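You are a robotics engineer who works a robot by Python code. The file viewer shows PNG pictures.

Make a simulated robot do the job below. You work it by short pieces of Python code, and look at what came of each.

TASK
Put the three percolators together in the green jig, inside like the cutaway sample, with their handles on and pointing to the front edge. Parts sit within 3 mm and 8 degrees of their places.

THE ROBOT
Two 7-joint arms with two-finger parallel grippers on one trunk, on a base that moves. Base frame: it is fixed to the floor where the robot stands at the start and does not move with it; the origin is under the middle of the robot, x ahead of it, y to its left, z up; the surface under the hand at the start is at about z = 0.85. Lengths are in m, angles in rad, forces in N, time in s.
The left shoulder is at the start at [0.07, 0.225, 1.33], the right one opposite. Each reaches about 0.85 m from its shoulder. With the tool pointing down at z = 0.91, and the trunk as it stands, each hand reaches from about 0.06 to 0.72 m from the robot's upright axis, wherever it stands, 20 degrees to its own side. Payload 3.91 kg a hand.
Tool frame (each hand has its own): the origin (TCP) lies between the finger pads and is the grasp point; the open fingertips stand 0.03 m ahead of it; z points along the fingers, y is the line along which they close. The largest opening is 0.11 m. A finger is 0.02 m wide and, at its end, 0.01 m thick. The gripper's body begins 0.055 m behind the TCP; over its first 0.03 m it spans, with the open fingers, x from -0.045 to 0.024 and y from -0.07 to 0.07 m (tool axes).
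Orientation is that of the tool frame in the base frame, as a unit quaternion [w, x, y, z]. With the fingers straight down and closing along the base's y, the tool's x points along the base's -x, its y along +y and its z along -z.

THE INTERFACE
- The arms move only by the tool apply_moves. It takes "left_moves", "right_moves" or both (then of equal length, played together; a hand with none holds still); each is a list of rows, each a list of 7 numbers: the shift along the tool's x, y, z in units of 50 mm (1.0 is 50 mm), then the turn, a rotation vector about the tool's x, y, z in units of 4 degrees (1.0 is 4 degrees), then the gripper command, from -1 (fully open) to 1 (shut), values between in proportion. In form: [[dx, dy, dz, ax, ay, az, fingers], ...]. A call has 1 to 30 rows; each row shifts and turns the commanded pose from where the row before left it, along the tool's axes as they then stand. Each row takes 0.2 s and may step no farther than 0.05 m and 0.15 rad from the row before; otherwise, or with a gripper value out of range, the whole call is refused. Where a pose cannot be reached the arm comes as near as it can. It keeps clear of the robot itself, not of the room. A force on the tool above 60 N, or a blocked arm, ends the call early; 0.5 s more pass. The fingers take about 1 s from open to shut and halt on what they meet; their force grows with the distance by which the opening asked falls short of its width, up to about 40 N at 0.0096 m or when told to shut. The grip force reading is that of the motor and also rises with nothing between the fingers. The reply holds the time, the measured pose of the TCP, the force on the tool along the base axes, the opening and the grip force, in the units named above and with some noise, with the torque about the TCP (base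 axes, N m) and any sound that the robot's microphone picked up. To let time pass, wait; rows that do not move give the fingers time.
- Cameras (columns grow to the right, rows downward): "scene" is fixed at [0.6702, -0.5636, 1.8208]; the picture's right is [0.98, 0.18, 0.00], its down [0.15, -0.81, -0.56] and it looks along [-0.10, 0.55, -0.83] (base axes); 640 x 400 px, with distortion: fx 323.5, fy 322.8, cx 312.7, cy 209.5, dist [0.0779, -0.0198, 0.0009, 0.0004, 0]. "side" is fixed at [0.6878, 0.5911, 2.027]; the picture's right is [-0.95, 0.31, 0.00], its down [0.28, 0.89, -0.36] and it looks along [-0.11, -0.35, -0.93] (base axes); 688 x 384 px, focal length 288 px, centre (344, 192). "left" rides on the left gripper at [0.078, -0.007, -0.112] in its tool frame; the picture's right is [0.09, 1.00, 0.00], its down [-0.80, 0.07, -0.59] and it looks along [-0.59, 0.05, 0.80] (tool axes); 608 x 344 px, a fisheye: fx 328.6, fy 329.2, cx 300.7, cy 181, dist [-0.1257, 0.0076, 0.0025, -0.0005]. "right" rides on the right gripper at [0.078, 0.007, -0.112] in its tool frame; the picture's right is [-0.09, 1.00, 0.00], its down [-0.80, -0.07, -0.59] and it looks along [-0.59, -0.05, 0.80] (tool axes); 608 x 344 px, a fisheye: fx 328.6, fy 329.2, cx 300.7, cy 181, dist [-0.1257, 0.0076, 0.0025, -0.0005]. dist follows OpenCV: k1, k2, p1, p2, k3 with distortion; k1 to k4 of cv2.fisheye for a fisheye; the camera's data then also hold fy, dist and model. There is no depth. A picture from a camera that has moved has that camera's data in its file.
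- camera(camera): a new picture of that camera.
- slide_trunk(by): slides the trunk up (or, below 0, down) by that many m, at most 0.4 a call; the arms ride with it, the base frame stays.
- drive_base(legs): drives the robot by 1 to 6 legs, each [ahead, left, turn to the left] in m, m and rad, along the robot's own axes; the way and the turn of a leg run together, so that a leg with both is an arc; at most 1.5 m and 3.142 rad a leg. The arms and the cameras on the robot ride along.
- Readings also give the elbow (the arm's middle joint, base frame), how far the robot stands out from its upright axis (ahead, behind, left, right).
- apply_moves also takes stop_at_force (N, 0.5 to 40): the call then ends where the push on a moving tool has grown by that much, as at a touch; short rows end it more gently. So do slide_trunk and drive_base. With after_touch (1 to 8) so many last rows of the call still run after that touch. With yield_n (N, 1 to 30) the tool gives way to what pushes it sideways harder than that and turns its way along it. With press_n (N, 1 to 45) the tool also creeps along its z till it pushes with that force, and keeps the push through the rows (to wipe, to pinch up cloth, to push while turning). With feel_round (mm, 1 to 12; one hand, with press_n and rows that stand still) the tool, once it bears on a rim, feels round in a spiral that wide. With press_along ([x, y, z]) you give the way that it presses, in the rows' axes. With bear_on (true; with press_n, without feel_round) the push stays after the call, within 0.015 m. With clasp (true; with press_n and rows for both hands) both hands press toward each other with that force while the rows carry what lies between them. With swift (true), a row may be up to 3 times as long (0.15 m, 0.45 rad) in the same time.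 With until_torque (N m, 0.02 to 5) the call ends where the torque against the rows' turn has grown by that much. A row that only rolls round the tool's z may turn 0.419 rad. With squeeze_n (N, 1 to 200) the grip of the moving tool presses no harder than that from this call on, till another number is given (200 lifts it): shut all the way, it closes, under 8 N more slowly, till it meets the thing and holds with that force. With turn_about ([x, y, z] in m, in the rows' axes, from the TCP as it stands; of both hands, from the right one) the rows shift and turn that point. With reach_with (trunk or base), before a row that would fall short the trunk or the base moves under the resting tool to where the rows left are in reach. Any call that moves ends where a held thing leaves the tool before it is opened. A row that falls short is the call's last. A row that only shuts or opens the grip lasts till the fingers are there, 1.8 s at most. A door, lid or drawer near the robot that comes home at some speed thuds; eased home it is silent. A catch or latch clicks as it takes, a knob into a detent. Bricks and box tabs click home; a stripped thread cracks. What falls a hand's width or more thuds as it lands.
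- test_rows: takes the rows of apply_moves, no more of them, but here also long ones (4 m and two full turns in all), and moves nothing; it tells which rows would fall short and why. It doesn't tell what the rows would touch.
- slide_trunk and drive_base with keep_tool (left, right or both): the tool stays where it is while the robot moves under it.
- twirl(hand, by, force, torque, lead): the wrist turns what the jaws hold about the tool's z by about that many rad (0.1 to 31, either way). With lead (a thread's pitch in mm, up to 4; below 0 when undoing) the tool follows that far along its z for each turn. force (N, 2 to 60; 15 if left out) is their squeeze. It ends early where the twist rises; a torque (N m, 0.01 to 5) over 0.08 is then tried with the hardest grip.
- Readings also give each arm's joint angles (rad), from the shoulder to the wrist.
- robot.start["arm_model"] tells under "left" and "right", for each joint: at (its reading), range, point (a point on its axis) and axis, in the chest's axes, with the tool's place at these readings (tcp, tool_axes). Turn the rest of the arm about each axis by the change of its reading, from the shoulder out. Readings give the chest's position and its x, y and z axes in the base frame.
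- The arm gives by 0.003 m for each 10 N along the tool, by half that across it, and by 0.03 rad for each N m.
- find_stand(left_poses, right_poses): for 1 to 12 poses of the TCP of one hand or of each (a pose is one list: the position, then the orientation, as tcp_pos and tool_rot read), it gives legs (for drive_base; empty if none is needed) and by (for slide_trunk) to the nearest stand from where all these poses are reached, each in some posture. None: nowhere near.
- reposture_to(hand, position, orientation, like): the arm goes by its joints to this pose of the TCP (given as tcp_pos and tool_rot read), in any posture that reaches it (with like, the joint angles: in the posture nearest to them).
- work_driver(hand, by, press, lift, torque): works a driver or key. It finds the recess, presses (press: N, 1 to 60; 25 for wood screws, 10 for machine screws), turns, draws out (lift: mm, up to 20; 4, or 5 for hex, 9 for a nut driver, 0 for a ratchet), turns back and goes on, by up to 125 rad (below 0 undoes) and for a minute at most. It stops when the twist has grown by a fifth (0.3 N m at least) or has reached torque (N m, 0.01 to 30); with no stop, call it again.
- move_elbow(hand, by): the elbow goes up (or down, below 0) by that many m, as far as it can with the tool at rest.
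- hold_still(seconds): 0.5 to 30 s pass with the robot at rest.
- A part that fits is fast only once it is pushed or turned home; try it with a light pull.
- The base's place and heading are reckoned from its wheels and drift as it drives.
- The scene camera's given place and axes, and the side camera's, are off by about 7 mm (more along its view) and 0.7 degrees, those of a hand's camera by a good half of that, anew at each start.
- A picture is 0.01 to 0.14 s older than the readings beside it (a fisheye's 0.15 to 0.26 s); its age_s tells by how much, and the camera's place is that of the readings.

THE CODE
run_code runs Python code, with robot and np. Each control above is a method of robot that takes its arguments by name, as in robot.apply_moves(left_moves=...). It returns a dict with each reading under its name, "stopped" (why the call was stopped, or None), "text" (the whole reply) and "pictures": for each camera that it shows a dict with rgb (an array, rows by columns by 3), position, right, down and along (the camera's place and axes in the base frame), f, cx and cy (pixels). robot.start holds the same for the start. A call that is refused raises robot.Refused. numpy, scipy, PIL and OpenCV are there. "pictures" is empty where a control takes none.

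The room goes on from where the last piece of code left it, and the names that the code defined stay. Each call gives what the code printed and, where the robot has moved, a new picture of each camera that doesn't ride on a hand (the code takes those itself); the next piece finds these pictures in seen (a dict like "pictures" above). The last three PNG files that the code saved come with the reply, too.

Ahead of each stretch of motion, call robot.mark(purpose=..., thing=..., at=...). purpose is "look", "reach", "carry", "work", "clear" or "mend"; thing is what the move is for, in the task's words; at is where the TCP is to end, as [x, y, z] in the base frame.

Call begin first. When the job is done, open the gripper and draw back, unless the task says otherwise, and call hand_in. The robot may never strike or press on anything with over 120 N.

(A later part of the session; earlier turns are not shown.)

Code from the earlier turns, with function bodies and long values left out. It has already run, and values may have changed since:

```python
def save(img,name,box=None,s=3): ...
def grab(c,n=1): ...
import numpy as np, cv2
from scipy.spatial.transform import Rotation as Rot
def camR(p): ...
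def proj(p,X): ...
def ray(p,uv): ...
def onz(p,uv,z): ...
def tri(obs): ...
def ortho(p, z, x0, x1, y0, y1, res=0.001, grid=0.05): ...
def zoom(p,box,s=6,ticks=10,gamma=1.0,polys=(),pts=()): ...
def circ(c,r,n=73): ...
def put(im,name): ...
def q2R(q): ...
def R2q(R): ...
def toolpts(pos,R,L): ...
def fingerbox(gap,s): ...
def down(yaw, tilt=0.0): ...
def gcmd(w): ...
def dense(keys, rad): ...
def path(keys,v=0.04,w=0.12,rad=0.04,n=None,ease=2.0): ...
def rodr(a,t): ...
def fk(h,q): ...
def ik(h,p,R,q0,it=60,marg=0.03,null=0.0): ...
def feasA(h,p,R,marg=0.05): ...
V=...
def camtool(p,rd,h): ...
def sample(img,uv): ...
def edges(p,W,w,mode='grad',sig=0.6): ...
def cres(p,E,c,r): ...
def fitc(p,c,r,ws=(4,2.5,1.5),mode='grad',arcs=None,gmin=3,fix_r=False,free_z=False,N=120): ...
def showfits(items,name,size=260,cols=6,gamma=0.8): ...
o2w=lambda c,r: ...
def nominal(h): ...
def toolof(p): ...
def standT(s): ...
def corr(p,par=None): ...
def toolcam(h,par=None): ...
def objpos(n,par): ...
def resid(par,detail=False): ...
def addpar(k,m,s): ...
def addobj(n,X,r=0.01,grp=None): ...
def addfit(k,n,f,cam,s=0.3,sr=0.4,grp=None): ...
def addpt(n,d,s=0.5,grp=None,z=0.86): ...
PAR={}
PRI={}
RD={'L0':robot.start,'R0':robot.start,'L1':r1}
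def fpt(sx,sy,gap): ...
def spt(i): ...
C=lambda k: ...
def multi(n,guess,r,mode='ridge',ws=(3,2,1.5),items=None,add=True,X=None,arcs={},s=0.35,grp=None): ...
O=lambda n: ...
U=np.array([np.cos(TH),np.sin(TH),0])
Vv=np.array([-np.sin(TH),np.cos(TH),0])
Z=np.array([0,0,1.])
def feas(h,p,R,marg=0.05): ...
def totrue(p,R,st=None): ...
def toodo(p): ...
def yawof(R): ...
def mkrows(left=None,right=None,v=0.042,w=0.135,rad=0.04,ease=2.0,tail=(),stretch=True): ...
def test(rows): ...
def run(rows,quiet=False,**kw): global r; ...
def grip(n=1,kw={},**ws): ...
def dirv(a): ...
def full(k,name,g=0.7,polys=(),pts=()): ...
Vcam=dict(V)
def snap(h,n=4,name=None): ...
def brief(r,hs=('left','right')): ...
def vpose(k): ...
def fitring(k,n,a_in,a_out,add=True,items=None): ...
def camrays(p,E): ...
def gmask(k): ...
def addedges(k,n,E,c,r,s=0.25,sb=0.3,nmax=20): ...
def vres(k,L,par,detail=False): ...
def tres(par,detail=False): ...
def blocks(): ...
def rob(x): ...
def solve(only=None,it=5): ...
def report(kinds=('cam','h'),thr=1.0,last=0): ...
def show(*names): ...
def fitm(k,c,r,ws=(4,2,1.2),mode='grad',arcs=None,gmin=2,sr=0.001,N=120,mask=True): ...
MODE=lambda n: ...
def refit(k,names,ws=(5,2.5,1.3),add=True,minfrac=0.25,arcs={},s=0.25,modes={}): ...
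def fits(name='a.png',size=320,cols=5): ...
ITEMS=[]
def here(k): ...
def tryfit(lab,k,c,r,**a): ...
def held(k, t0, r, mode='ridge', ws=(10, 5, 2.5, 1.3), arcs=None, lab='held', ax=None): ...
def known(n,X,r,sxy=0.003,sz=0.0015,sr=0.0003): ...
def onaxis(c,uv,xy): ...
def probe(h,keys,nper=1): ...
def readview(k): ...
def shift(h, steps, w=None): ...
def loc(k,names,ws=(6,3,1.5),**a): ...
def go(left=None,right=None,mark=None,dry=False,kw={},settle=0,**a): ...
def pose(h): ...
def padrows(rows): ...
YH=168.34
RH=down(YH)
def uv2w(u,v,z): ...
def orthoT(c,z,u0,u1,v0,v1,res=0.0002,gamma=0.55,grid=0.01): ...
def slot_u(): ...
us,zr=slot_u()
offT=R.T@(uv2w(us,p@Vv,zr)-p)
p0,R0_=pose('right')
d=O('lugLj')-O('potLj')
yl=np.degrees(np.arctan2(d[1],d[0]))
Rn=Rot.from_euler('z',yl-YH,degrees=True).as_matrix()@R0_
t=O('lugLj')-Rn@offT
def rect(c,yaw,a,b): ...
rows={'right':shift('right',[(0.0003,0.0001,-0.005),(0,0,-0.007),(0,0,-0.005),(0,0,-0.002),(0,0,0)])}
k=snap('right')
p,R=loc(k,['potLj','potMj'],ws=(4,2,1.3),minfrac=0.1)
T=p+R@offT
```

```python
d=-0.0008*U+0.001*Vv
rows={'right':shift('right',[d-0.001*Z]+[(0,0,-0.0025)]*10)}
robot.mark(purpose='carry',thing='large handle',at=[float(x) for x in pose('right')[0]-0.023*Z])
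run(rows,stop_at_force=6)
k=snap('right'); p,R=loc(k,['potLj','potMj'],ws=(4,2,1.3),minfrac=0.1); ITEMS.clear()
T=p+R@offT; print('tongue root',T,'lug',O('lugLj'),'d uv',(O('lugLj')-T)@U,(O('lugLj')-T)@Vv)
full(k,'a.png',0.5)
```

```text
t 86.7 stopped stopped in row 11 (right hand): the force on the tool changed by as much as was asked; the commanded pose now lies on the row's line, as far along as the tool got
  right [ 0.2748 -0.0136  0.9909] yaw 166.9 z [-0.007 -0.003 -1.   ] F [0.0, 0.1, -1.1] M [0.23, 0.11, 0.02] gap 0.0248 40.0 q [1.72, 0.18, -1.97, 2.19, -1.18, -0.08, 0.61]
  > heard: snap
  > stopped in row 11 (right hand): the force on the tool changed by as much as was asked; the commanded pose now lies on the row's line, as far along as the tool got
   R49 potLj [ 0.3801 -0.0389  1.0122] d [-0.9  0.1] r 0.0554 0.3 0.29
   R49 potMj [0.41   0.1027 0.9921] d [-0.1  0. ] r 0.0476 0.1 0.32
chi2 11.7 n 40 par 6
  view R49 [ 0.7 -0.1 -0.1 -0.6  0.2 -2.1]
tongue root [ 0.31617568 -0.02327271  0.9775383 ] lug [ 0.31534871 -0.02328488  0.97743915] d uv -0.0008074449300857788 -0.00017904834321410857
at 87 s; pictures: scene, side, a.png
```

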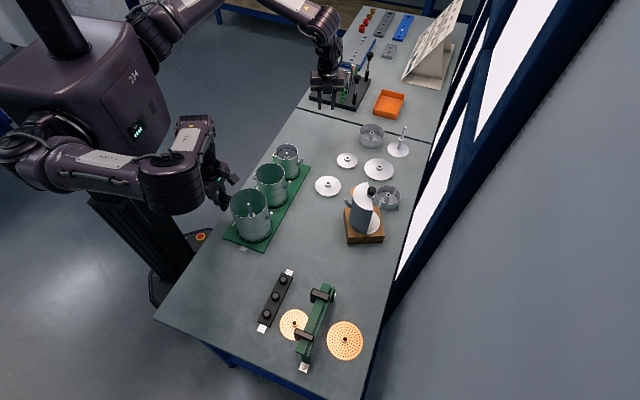

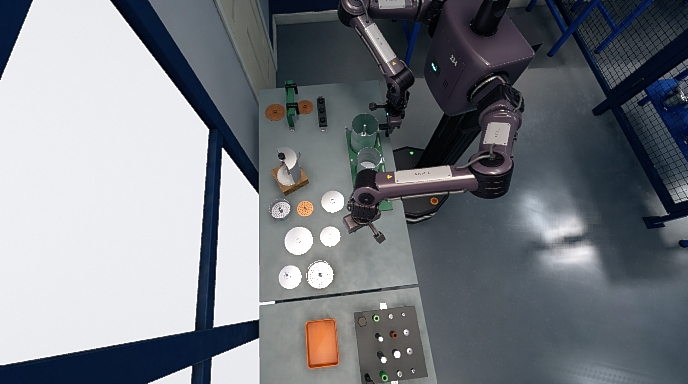

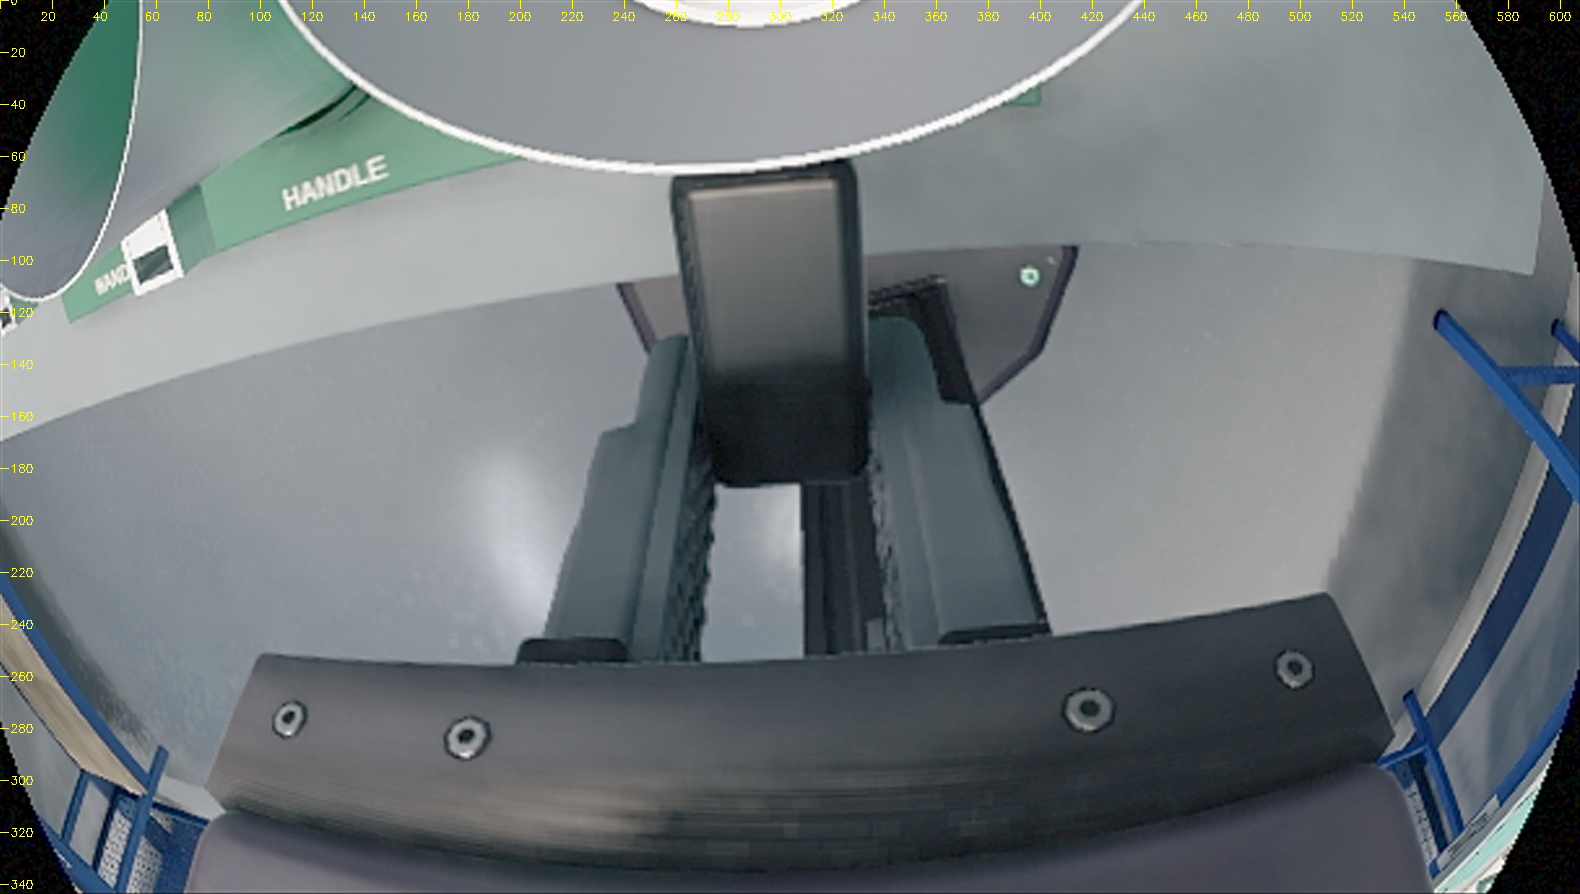

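```python
robot.mark(purpose='clear',thing='large handle',at=[float(x) for x in pose('right')[0]])
grip(right=0.038)
k=snap('right'); loc(k,['potLj','potMj'],ws=(4,2,1.3),minfrac=0.1); ITEMS.clear(); addpt('lugMj',{k:(58.7,101.3)},0.7)
p,R=pose('right'); gH=uv2w(0.664,-0.1313,0.968)
go(right=[(p+0.085*Z,R,0.038),(gH+0.1*Z,RH,0.034),(gH+0.045*Z,RH,0.034)],mark=('reach','medium handle'),rad=0.03,ease=2.5)
k=snap('right'); print(k)
RK=['rackNL','rackNR','rackFL','rackFR']
full(k,'a.png',0.55,pts=[O(n) for n in RK]+[O('knob1'),O('knob2'),O('knob3')])
ks=snap('scene',4); kd=snap('side',4); put(np.hstack([zoom(V[ks],(205,130,325,260),6,10,0.8),zoom(V[kd],(330,100,420,230),6,10,0.8)]),'b.png')
```

```text
t 87.4 stopped None
  right [ 0.2751 -0.0141  0.9911] yaw 166.9 z [-0.006 -0.003 -1.   ] F [0.2, -0.1, -0.3] M [-0.01, -0.01, 0.01] gap 0.0375 0.1 q [1.72, 0.18, -1.97, 2.18, -1.18, -0.08, 0.61]
   R50 potLj [ 0.3801 -0.0392  1.0122] d [-0.9 -0.1] r 0.0557 0.28 0.3
   R50 potMj [0.41   0.1034 0.9921] d [-0.1  0.7] r 0.0477 0.13 0.32
chi2 13.1 n 40 par 6
  view R50 [ 0.9  0.2 -0.7 -0.   0.2 -2.1]
rows 16 every row is in reach
t 91.8 stopped None
  right [ 0.6247 -0.2628  1.0155] yaw 168.5 z [ 0.004 -0.003 -1.   ] F [-0.1, 0.7, -0.3] M [-0.04, 0.0, 0.02] gap 0.0345 0.0 q [1.75, 0.43, -2.2, 1.0, -1.16, 0.42, -0.76]
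R51
at 92 s; pictures: scene, side, a.png, b.png
```

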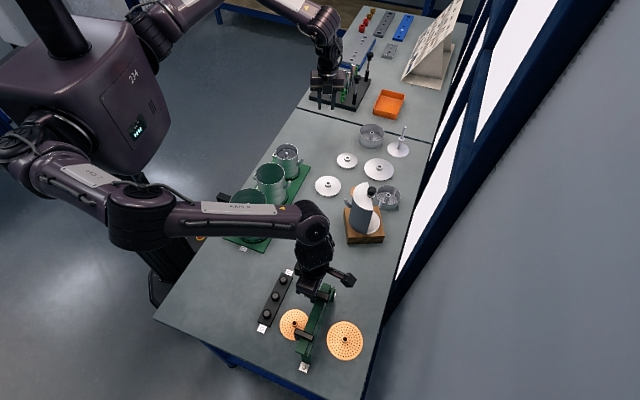

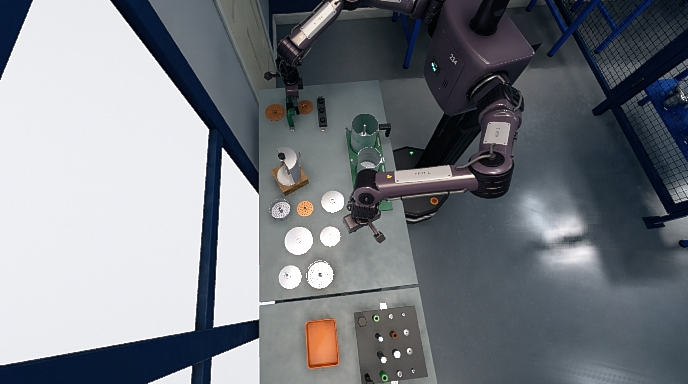

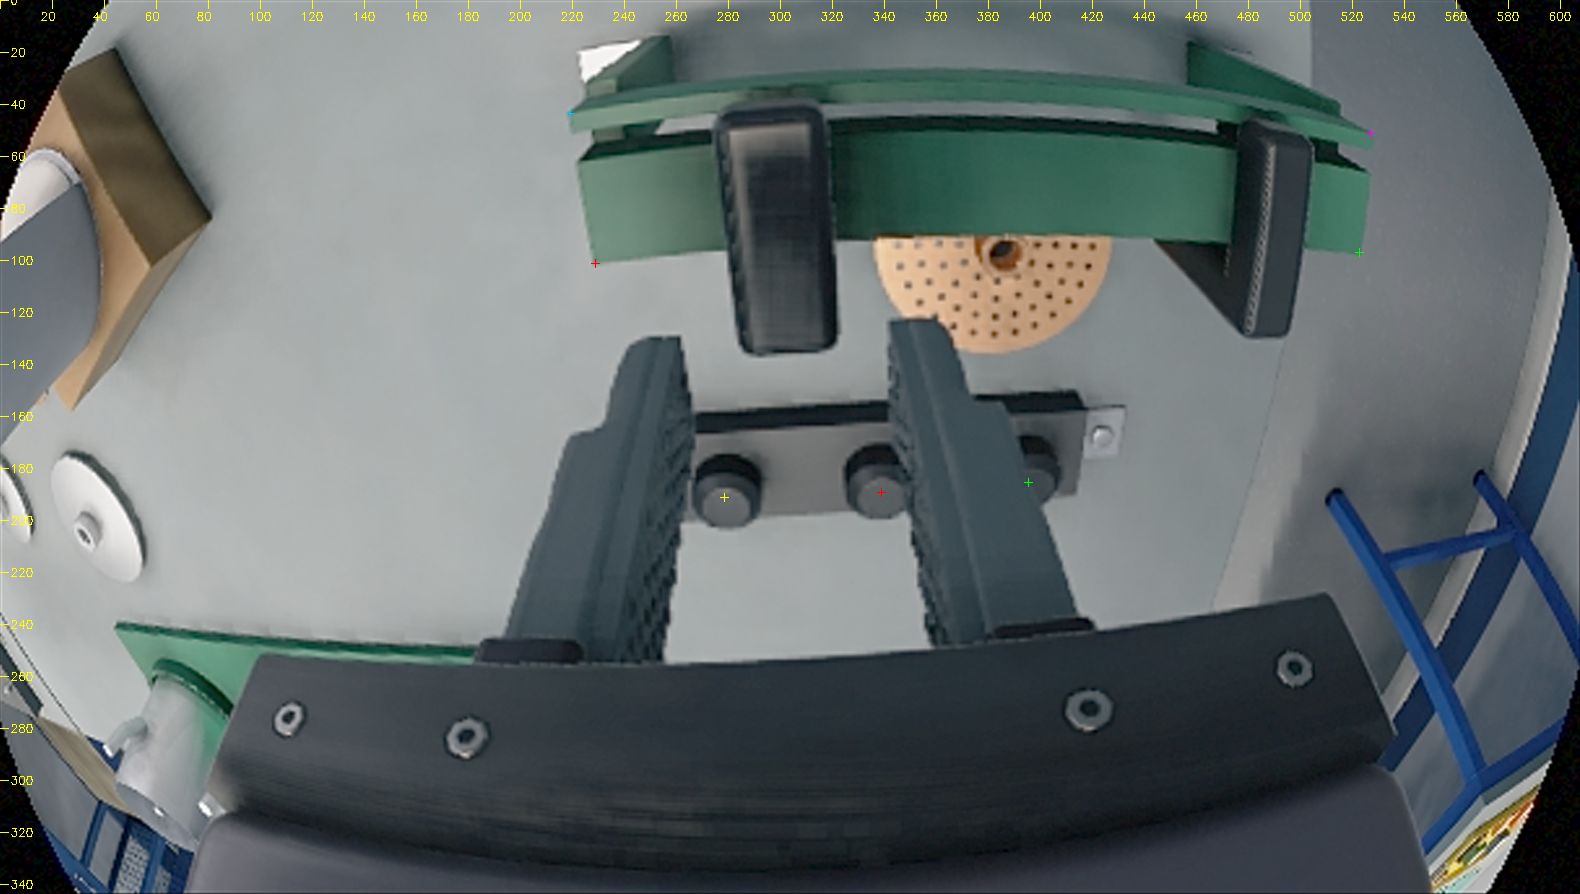

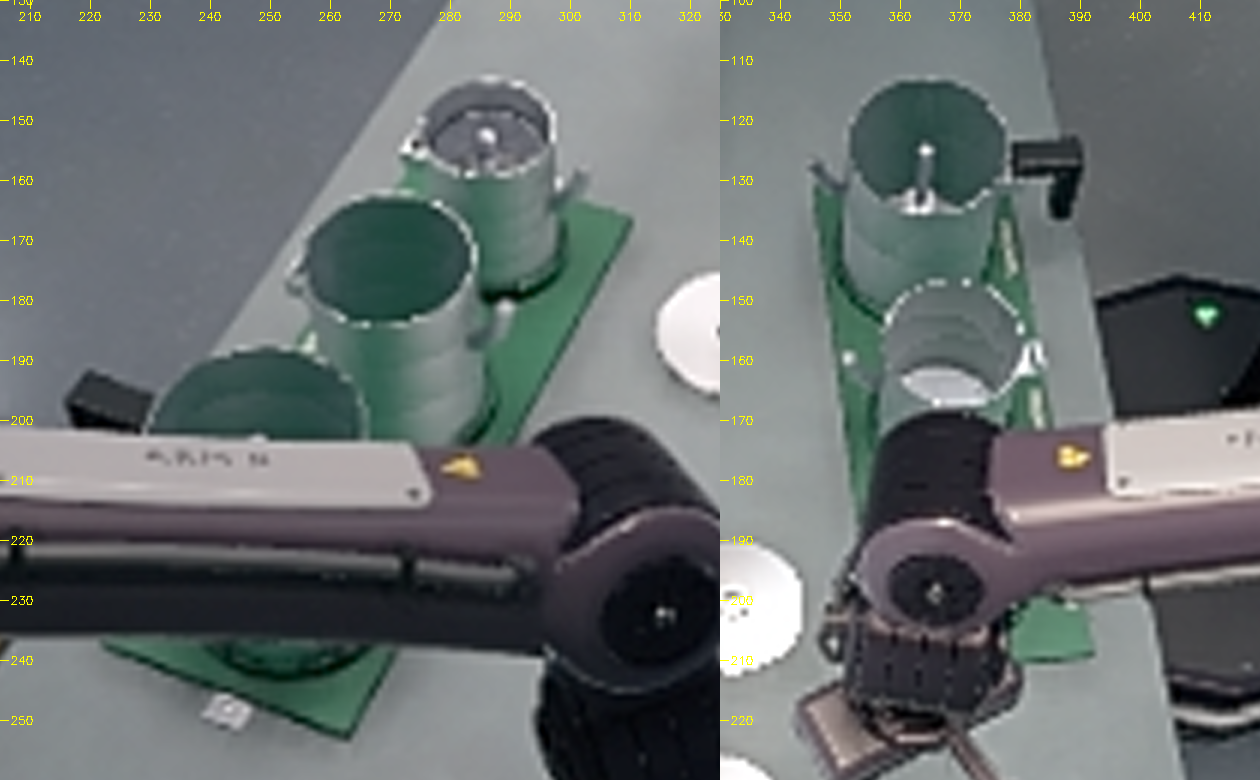

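```python
k='R51'
refit(k,['sprM','lidM'],ws=(3,2,1.3),minfrac=0.12); ITEMS.clear()
for n,uv in dict(rackNL=(229.2,101.3),rackNR=(523,97.3),rackFL=(219.3,43.7),rackFR=(527.7,51),knob1=(278.5,194.5),knob2=(338,191)).items(): addpt(n,{k:uv},0.6)
solve(); report(kinds=(),last=1,thr=1.4); show('knob1','knob2','knob3')
c=C(k); vs=[onz(c,uv,0.964)@Vv for uv in [(278.3,85),(320.8,81.5)]]; print(vs,np.mean(vs))
gH=uv2w(0.664,np.mean(vs),0.968); e=here(k)
go(right=[(gH+e+0.022*Z,RH,0.033),(gH+e,None,0.031)],mark=('reach','medium handle'),v=0.02,rad=0.01)
grip(right=0.0)
k=snap('right'); print(k); full(k,'a.png',0.5,pts=[O(n) for n in RK])
```

```text
R51 sprM [ 0.5815 -0.3257  0.8544] d [-0.5 -0.6] r 0.0428 0.19 0.37
   R51 lidM [0.5982 0.1926 0.8611] d [0.3 0.8] r 0.049 0.17 0.92
chi2 546.5 n 2322 par 474
('view', 'R51') [-0.1  0.1 -0.6 -0.3  0.8 -0.6]
  res ('R50', 'lugMj', array([-0.18,  1.52]))
knob1 [ 523.3 -210.5  884.7   10. ] +- [ 0.6  0.5  1.2 50. ]
knob2 [ 511.  -264.5  882.8   10. ] +- [ 0.5  0.4  0.9 50. ]
knob3 [ 500.3 -317.9  883.1   10. ] +- [ 0.6  0.5  1.  50. ]
[np.float64(-0.12073806962159703), np.float64(-0.14206728806116709)] -0.13140267884138207
rows 5 every row is in reach
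t 93.4 stopped None
  right [ 0.6224 -0.2611  0.9678] yaw 168.1 z [-0.003  0.004 -1.   ] F [0.2, -0.2, 0.1] M [0.02, 0.01, 0.01] gap 0.0317 0.1 q [1.65, 0.41, -2.2, 0.94, -1.1, 0.4, -0.75]
t 94.2 stopped None
  right [ 0.6224 -0.2608  0.9682] yaw 168.1 z [-0.004  0.004 -1.   ] F [-0.5, 0.2, 0.1] M [-0.02, -0.03, 0.0] gap 0.0204 39.8 q [1.65, 0.4, -2.21, 0.94, -1.1, 0.4, -0.75]
R54
at 94 s; pictures: scene, side, a.png
```

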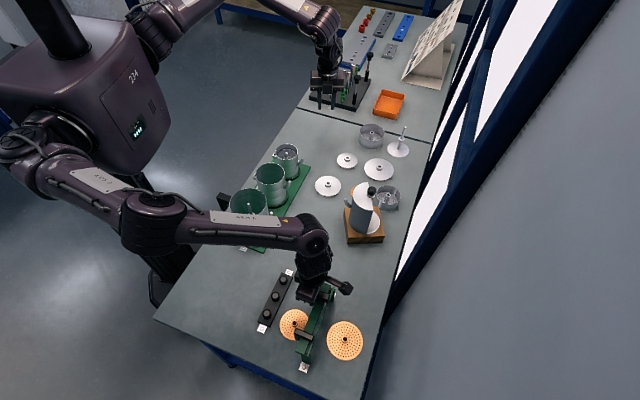

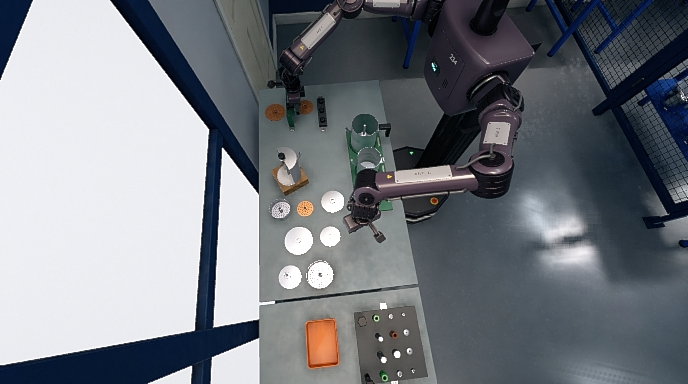

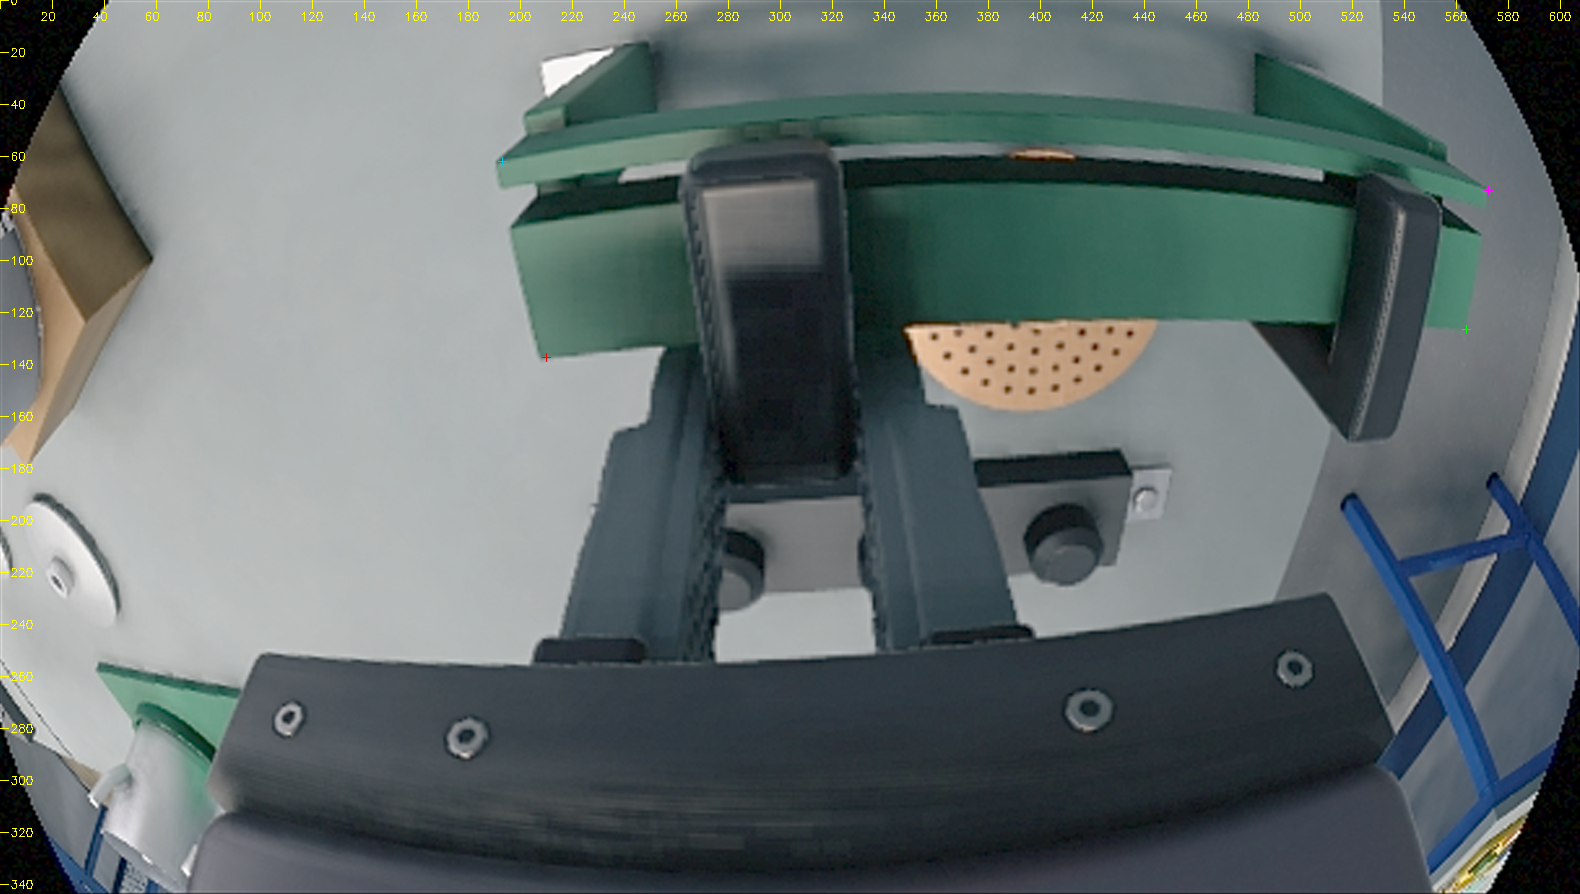

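```python
for n,uv in dict(rackNL=(207.7,138),rackNR=(563.5,126.3),rackFL=(191,61.5),rackFR=(572,72.7),knob3=(408.8,216.5)).items(): addpt(n,{k:uv},0.7)
solve(); report(kinds=(),last=1,thr=1.6)
c=C('R36'); d=ray(c,(106,196)); X=c['position']+d*(0.659-c['position']@U)/(d@U); print('leg bottom',X)
p,R=vpose(k); us,zr=slot_u(); offT=R.T@(uv2w(us-0.0007,p@Vv,zr)-p); print(offT); KH=k
p0,R0_=pose('right')
d=O('lugMj')-O('potMj'); yl=np.degrees(np.arctan2(d[1],d[0])); print('lug',yl,O('lugMj'))
Rn=Rot.from_euler('z',yl-yawof(R),degrees=True).as_matrix()@R0_; t=O('lugMj')-Rn@offT
go(right=[(p0+0.06*Z,R0_),(np.array([0.45,-0.05,1.118]),),(np.r_[t[:2],1.118]-0.003*U,Rn),(t+0.029*Z,)],mark=('carry','medium handle'),rad=[0.028,0.06,0.035],ease=2.5,settle=1)
k=snap('right'); print(k); p,R=pose('right'); full(k,'a.png',0.5,polys=[circ(O(n),PAR['obj',n][3]) for n in ['potLj','potMj','potSj']],pts=[O('lugSj'),O('lugMj'),p+R@offT])
```

```text
chi2 551.0 n 2332 par 480
('view', 'R54') [-0.4 -0.6 -0.3  0.5  0.2 -0.5]
leg bottom [ 0.6074359  -0.3171594   0.89705763]
[ 0.04194015 -0.00009284  0.01206114]
lug 167.7306658414905 [0.35245082 0.11519356 0.95749081]
rows 20 every row is in reach
t 99.0 stopped None
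  right [0.3121 0.1229 0.9962] yaw 168.0 z [-0.002  0.002 -1.   ] F [0.3, 0.2, -0.7] M [-0.02, 0.01, 0.04] gap 0.0204 39.9 q [1.79, -0.24, -1.96, 1.71, -1.11, 0.15, 0.58]
R55
at 99 s; pictures: scene, side, a.png
```

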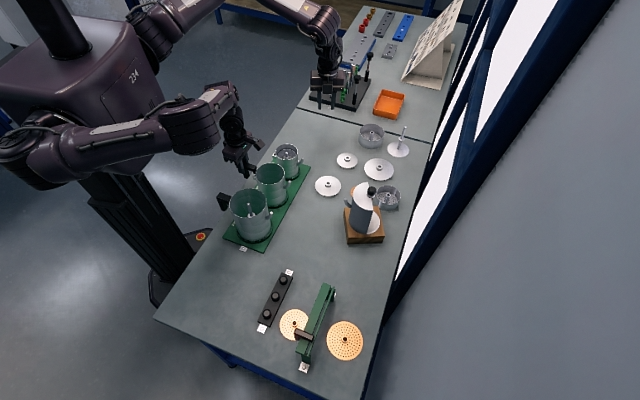

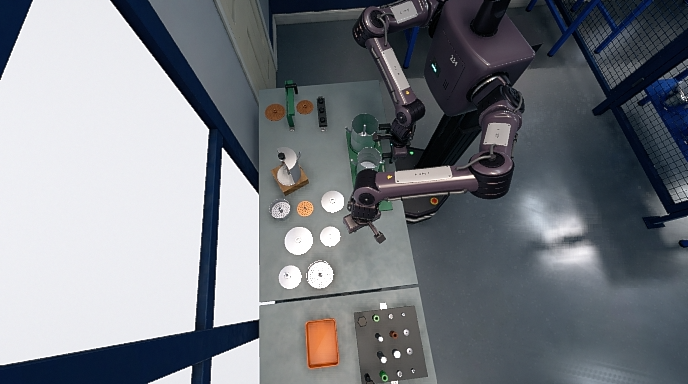

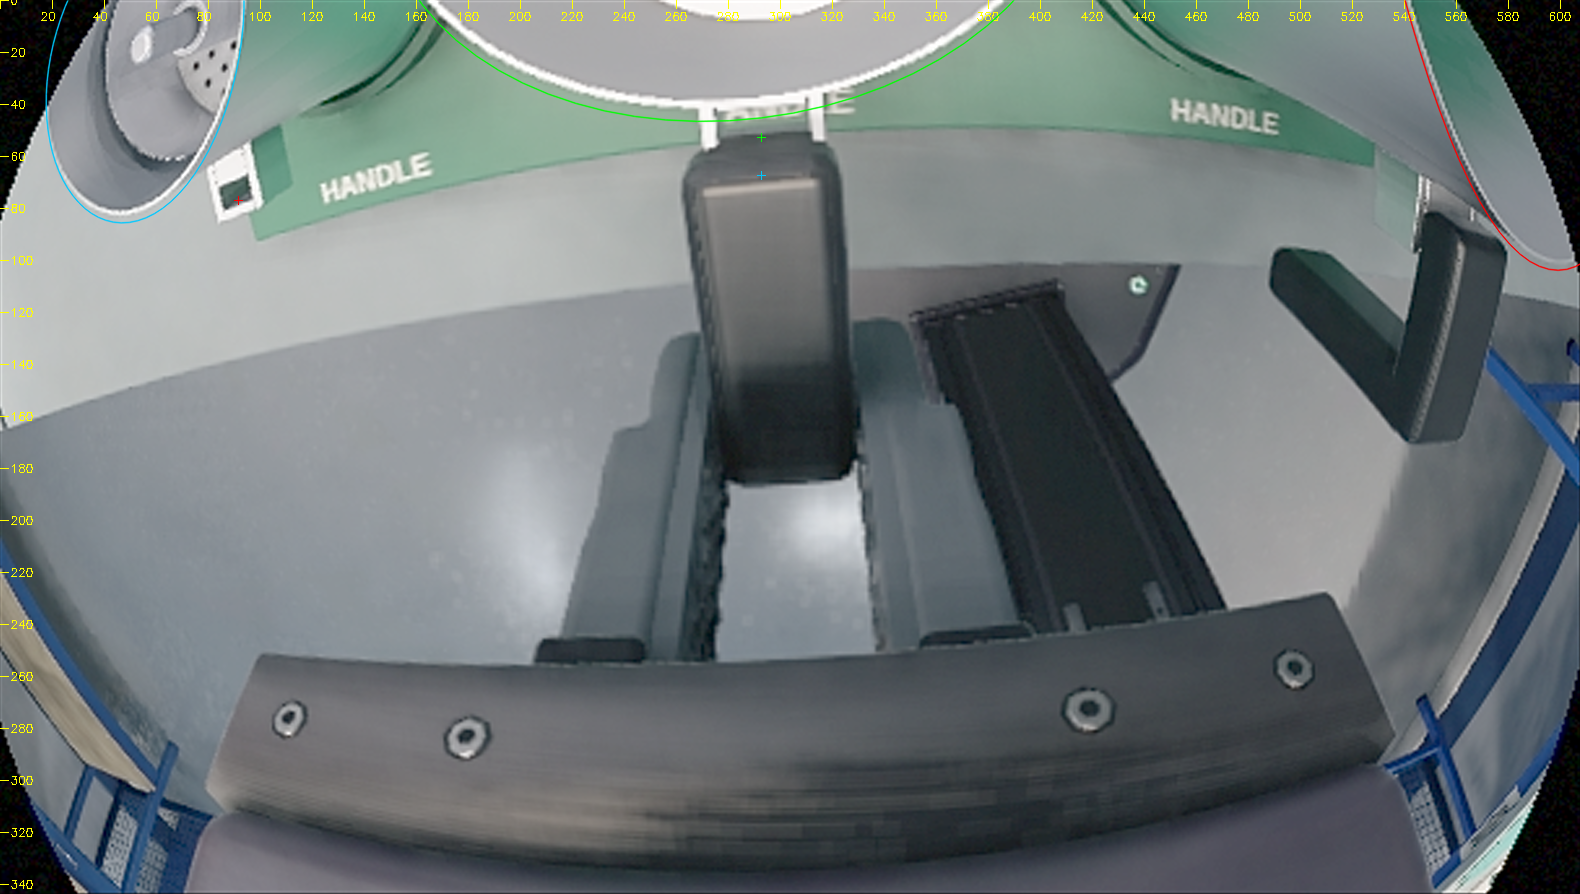

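```python
k='R55'; PRI['view',k]=(np.zeros(6),np.array([.002]*3+[.002]*3))
loc(k,['potLj','potMj','potSj'],ws=(8,4,2,1.3),minfrac=0.08); fits('b.png',400,3)
addpt('jigFL',{k:(98.7,92.5)},0.7); addpt('lugSj',{k:(90.7,74.2)},0.6); solve(only=lambda q:q==('view',k)); report(kinds=(),last=1,thr=1.6)
p,R=vpose(k); T=p+R@offT; print('tongue root',T,'lug',O('lugMj'),'d uv',(O('lugMj')-T)@U,(O('lugMj')-T)@Vv)
print(RD[k]['right_tcp_pos'],toolof(Vcam[k])[0],p)
put(np.vstack([zoom(C(k),(255,25,335,70),16,5,0.6),zoom(C(k),(255,25,335,70),16,5,0.6,[rect(O('lugMj'),yl,0.007,0.016),rect(T+0.016*R[:,2],yl,0.005,0.014)])]),'a.png')
```

```text
R55 potLj [ 0.3828 -0.0398  1.0122] d [ 2.  -0.7] r 0.0556 0.13 0.18
   R55 potMj [0.4127 0.1018 0.9922] d [ 2.6 -0.9] r 0.0479 0.27 0.28
   R55 potSj [0.4387 0.2292 0.9721] d [ 2.5 -0.7] r 0.0397 0.13 0.42
chi2 10.7 n 60 par 6
  view R55 [-2.2  0.8 -0.1  0.3 -0.6 -1.6]
chi2 12.5 n 64 par 6
('view', 'R55') [-2.2  0.8 -0.1  0.6 -0.3 -1.6]
tongue root [0.35082411 0.11502593 0.98394562] lug [0.35245082 0.11519356 0.95749081] d uv 0.0015592544328961913 0.0004929347267130006
[0.3124, 0.122, 0.9966] [0.31173438 0.12382303 0.99579872] [0.30979307 0.12356443 0.99611128]
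at 99 s; pictures: b.png, a.png
```

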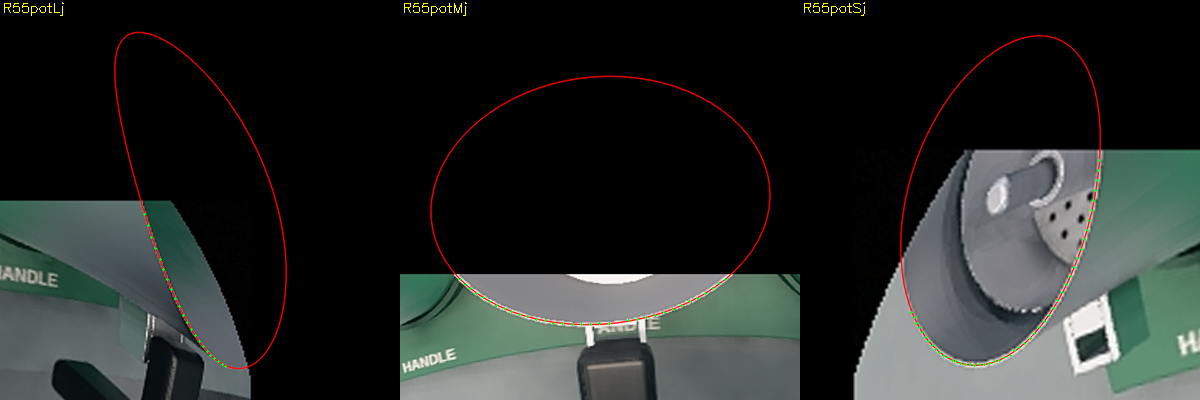

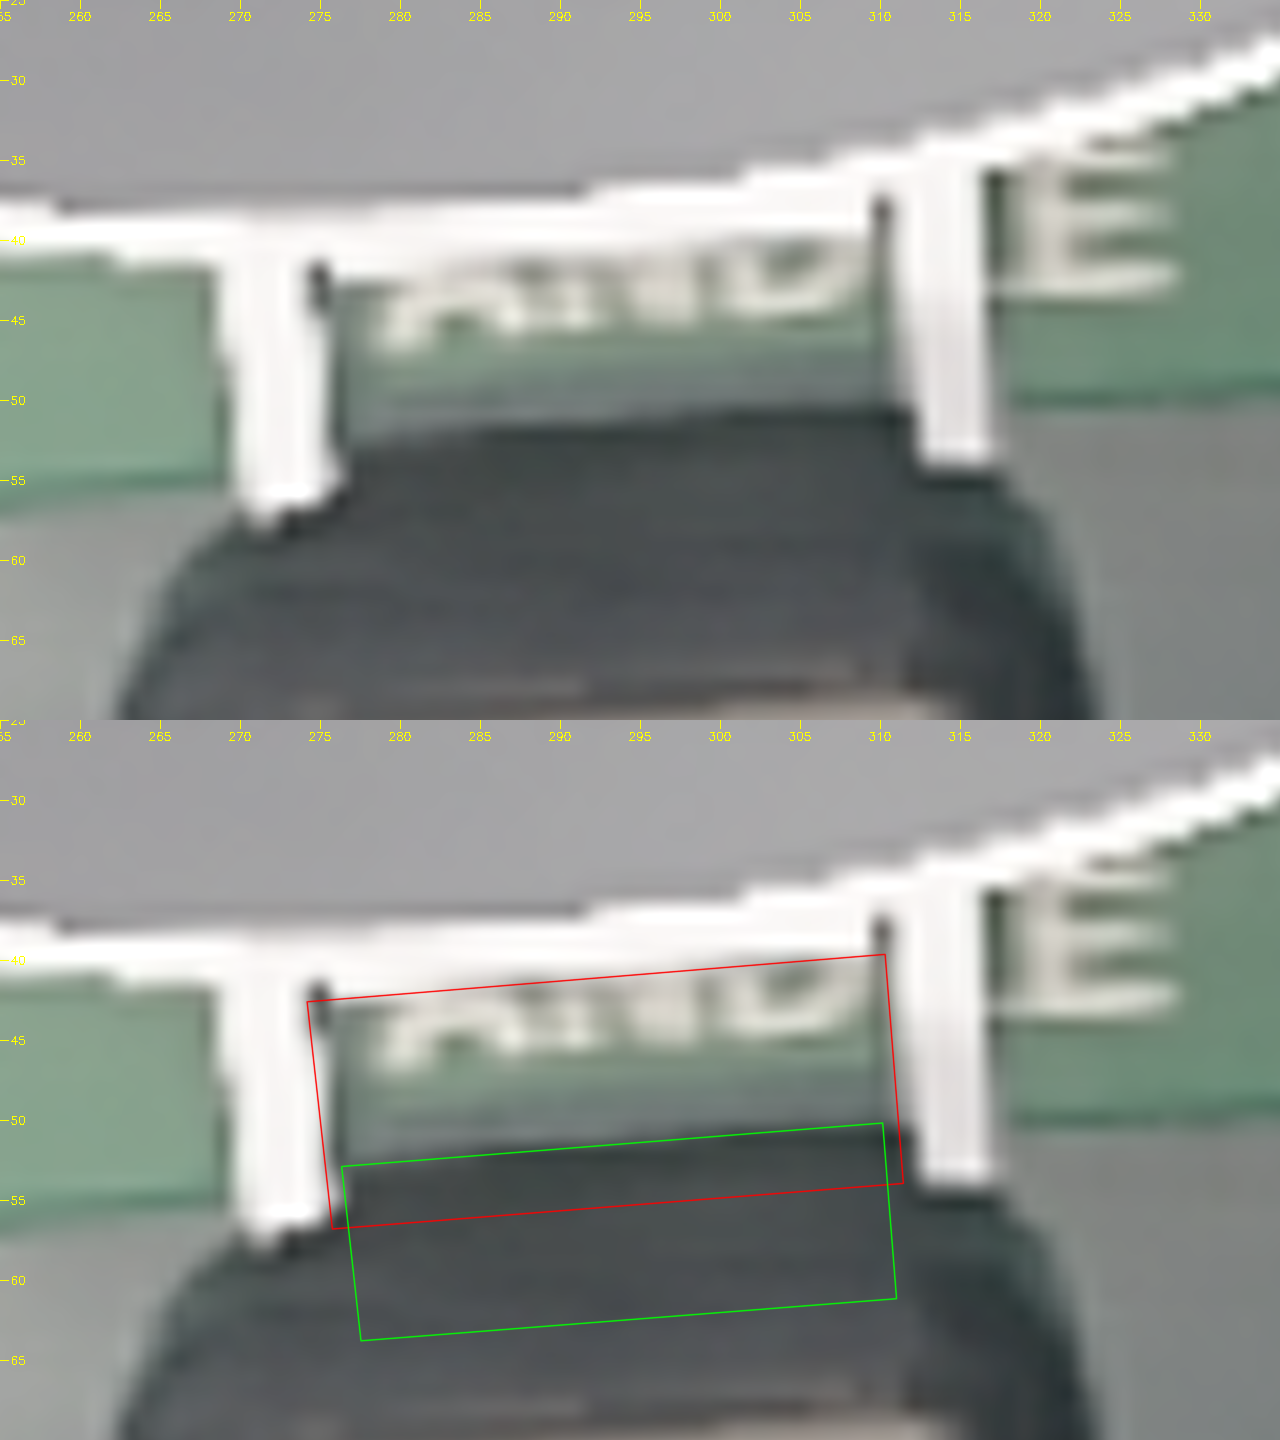

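```python
import inspect
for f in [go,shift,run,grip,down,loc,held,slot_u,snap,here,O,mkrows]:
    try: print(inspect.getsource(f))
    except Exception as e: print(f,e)
print(pose('right'),pose('left'))
```

```text
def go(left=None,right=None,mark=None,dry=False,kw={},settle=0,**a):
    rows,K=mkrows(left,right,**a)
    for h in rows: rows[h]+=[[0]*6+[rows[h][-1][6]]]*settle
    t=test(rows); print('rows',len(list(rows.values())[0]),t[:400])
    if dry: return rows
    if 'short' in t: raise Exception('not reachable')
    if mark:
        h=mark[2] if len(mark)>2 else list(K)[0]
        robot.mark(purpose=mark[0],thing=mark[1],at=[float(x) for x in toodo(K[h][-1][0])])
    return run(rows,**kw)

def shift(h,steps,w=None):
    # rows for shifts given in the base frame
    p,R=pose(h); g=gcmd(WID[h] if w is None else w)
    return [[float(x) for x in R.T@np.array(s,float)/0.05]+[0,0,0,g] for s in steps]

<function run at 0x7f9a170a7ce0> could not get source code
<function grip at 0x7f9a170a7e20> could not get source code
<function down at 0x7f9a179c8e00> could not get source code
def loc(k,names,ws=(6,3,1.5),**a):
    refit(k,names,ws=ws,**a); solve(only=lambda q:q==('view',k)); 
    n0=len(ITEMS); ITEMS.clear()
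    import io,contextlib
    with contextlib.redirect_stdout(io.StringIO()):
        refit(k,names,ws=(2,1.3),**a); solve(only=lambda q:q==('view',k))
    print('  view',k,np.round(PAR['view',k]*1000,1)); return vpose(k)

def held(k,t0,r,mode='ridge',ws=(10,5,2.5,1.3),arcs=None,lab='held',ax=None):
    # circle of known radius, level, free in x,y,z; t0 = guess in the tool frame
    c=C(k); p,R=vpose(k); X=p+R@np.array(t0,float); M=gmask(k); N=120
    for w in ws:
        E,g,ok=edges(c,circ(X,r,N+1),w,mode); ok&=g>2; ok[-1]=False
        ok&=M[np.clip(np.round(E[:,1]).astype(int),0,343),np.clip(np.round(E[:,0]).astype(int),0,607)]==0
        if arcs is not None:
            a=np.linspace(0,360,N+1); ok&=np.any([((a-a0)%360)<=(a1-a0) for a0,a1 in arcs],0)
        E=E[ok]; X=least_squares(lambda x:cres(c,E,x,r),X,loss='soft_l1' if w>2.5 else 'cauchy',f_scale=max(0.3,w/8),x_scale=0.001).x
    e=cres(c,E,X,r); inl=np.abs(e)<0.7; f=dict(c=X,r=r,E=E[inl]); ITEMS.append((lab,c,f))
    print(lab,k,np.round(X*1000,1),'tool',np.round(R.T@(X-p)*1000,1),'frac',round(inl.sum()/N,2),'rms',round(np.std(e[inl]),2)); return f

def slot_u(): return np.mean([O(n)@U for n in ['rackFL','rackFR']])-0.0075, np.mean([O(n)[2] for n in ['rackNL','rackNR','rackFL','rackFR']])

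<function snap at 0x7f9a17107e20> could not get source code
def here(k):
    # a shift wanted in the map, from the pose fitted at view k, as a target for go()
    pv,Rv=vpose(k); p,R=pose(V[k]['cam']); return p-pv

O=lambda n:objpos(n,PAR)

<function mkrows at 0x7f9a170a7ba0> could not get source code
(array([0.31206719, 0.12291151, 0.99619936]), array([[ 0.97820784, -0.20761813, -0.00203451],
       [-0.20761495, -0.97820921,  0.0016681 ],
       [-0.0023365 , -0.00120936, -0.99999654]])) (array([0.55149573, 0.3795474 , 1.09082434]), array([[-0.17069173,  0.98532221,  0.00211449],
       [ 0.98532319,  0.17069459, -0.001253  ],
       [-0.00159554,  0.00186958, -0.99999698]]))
at 99 s; pictures: none, as the robot has not moved
```

```python
d=0.0015*U+0.0004*Vv
p,R=pose('right')
rows={'right':shift('right',[d-0.001*Z]+[(0,0,-0.0025)]*11)}
robot.mark(purpose='carry',thing='medium handle',at=[float(x) for x in p+d-0.0275*Z])
r=run(rows,stop_at_force=6)
print(r['text'][:1200])
k=snap('right'); print(k); full(k,'a.png')
```

```text
t 101.2 stopped stopped in row 9 (right hand): the force on the tool changed by as much as was asked; the commanded pose now lies on the row's line, as far along as the tool got
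  right [0.3142 0.1232 0.9831] yaw 168.0 z [-0.     0.001 -1.   ] F [-0.2, 0.3, 1.0] M [0.0, -0.03, 0.06] gap 0.0204 39.6 q [1.76, -0.24, -1.98, 1.69, -1.09, 0.13, 0.56]
  > stopped in row 9 (right hand): the force on the tool changed by as much as was asked; the commanded pose now lies on the row's line, as far along as the tool got
clock: 101.2
left_tcp_pos: [0.5517, 0.3794, 1.0908]
left_tool_rot: [0.0, 0.645, 0.765, 0.0]
left_ft_force: [-0.5, 0.0, 0.3]
left_moment: [0.01, -0.02, 0.03]
left_finger_gap: 0.0347
left_grasp_force: 0.0
left_joint angles: [2.063, 0.812, -2.307, 1.358, -1.278, 0.396, 0.653]
left_elbow: [0.2704, 0.4322, 1.4216]
right_tcp_pos: [0.3136, 0.1226, 0.9832]
right_tool_rot: [-0.001, 0.995, -0.104, 0.0]
right_ft_force: [-0.2, 0.3, 1.0]
right_moment: [0.0, -0.03, 0.06]
right_finger_gap: 0.0204
right_grasp_force: 39.6
right_joint angles: [1.765, -0.244, -1.981, 1.691, -1.094, 0.129, 0.565]
right_elbow: [0.3534, -0.1315, 1.375]
right joints allow a turn about the tool's z of: [2.618, -1.222]
trunk travel left (down, up): [-0.824, 0.116]
robot x, y, heading: [-0.0005, 0.0036, 0.0]
stands out: [0.612, 0.265, 0.513, 0.289]
chest position: [0.0069, 0.0027, 1.3299]
chest axes: [[1.0, 0.0, -0.0044], [0.0, 1.0, -0.0023], [0.0044, 0.0023, 1.0]]
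stopped in row 9 (right hand): the force on the tool changed by as much as was asked; the commanded pose now lies on the row's line, as far along as the tool got
R56
at 101 s; pictures: scene, side, a.png
```

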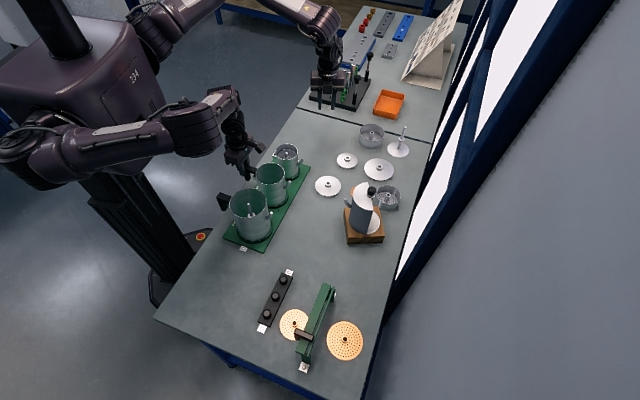

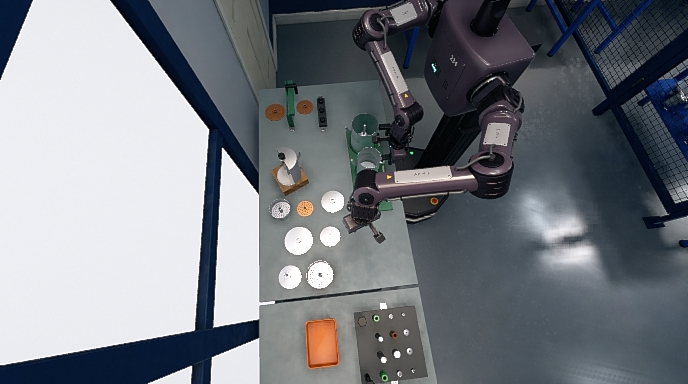

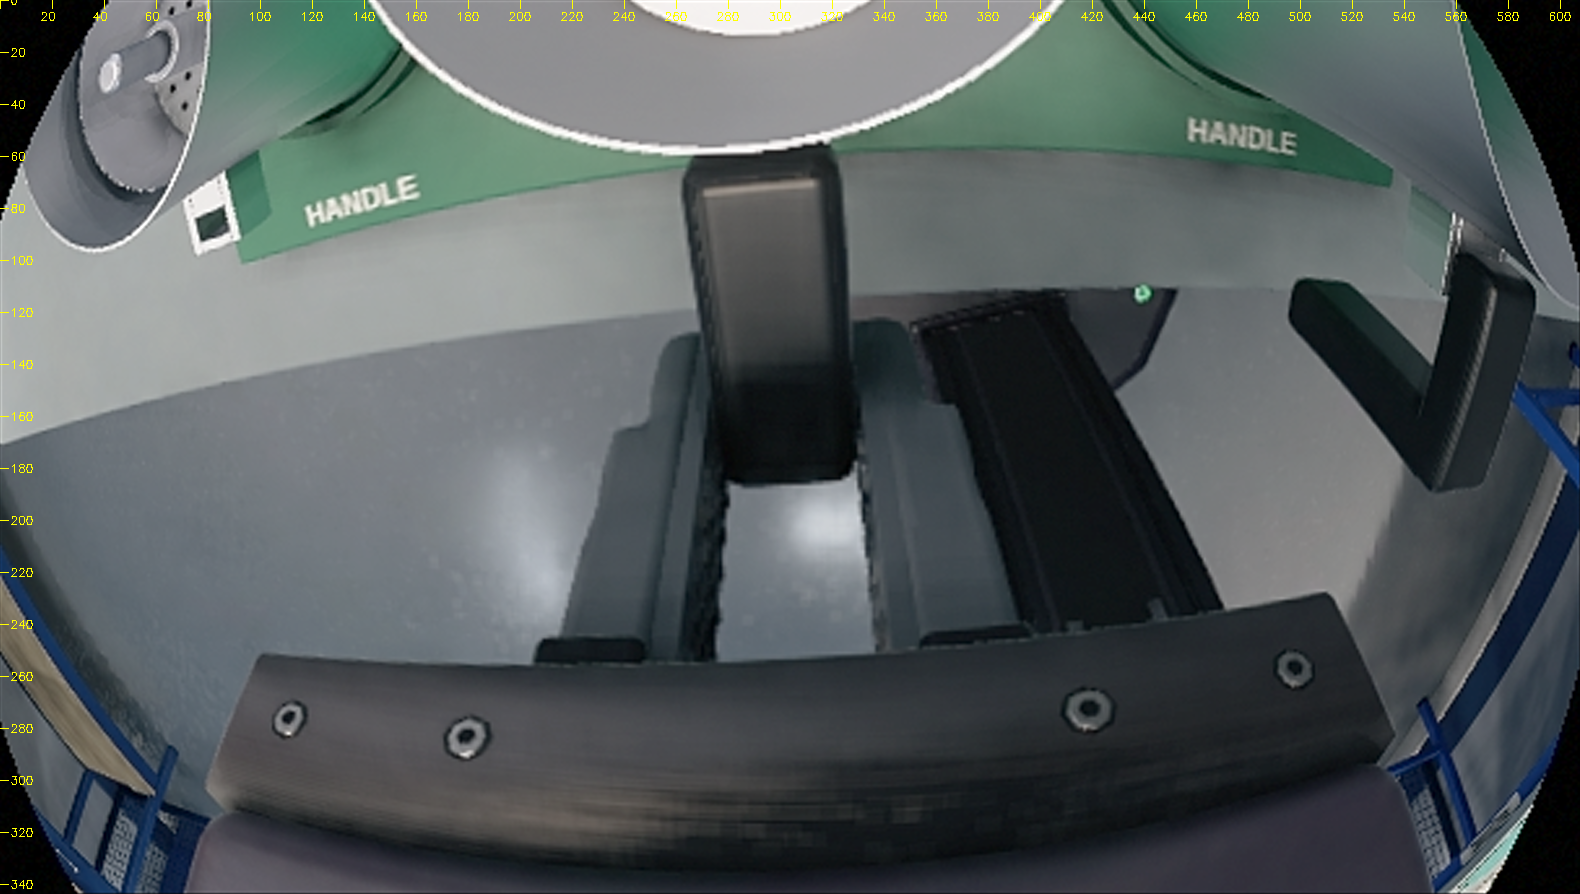

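```python
import os,glob
print(sorted(os.listdir('.'))[:80])
print([ (k,np.round(V[k]['p'],4)) if 'p' in V[k] else k for k in list(V)[-10:]])
print(V['R56'].keys())
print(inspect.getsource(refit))
for n in ['potSj','potMj','potLj','lugSj','lugMj','lugLj']: show(n)
full('R55','a.png',1.0)
```

```text
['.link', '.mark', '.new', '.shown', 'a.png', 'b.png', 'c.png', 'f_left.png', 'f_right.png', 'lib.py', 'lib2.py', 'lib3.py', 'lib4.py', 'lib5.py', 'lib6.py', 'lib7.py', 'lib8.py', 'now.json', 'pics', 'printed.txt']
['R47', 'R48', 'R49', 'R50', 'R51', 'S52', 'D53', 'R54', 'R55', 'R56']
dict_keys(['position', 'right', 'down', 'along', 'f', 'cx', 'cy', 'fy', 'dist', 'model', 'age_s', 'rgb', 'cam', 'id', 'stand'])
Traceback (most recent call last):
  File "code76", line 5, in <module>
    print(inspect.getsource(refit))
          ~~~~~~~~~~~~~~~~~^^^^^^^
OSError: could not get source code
at 101 s; pictures: none, as the robot has not moved
```

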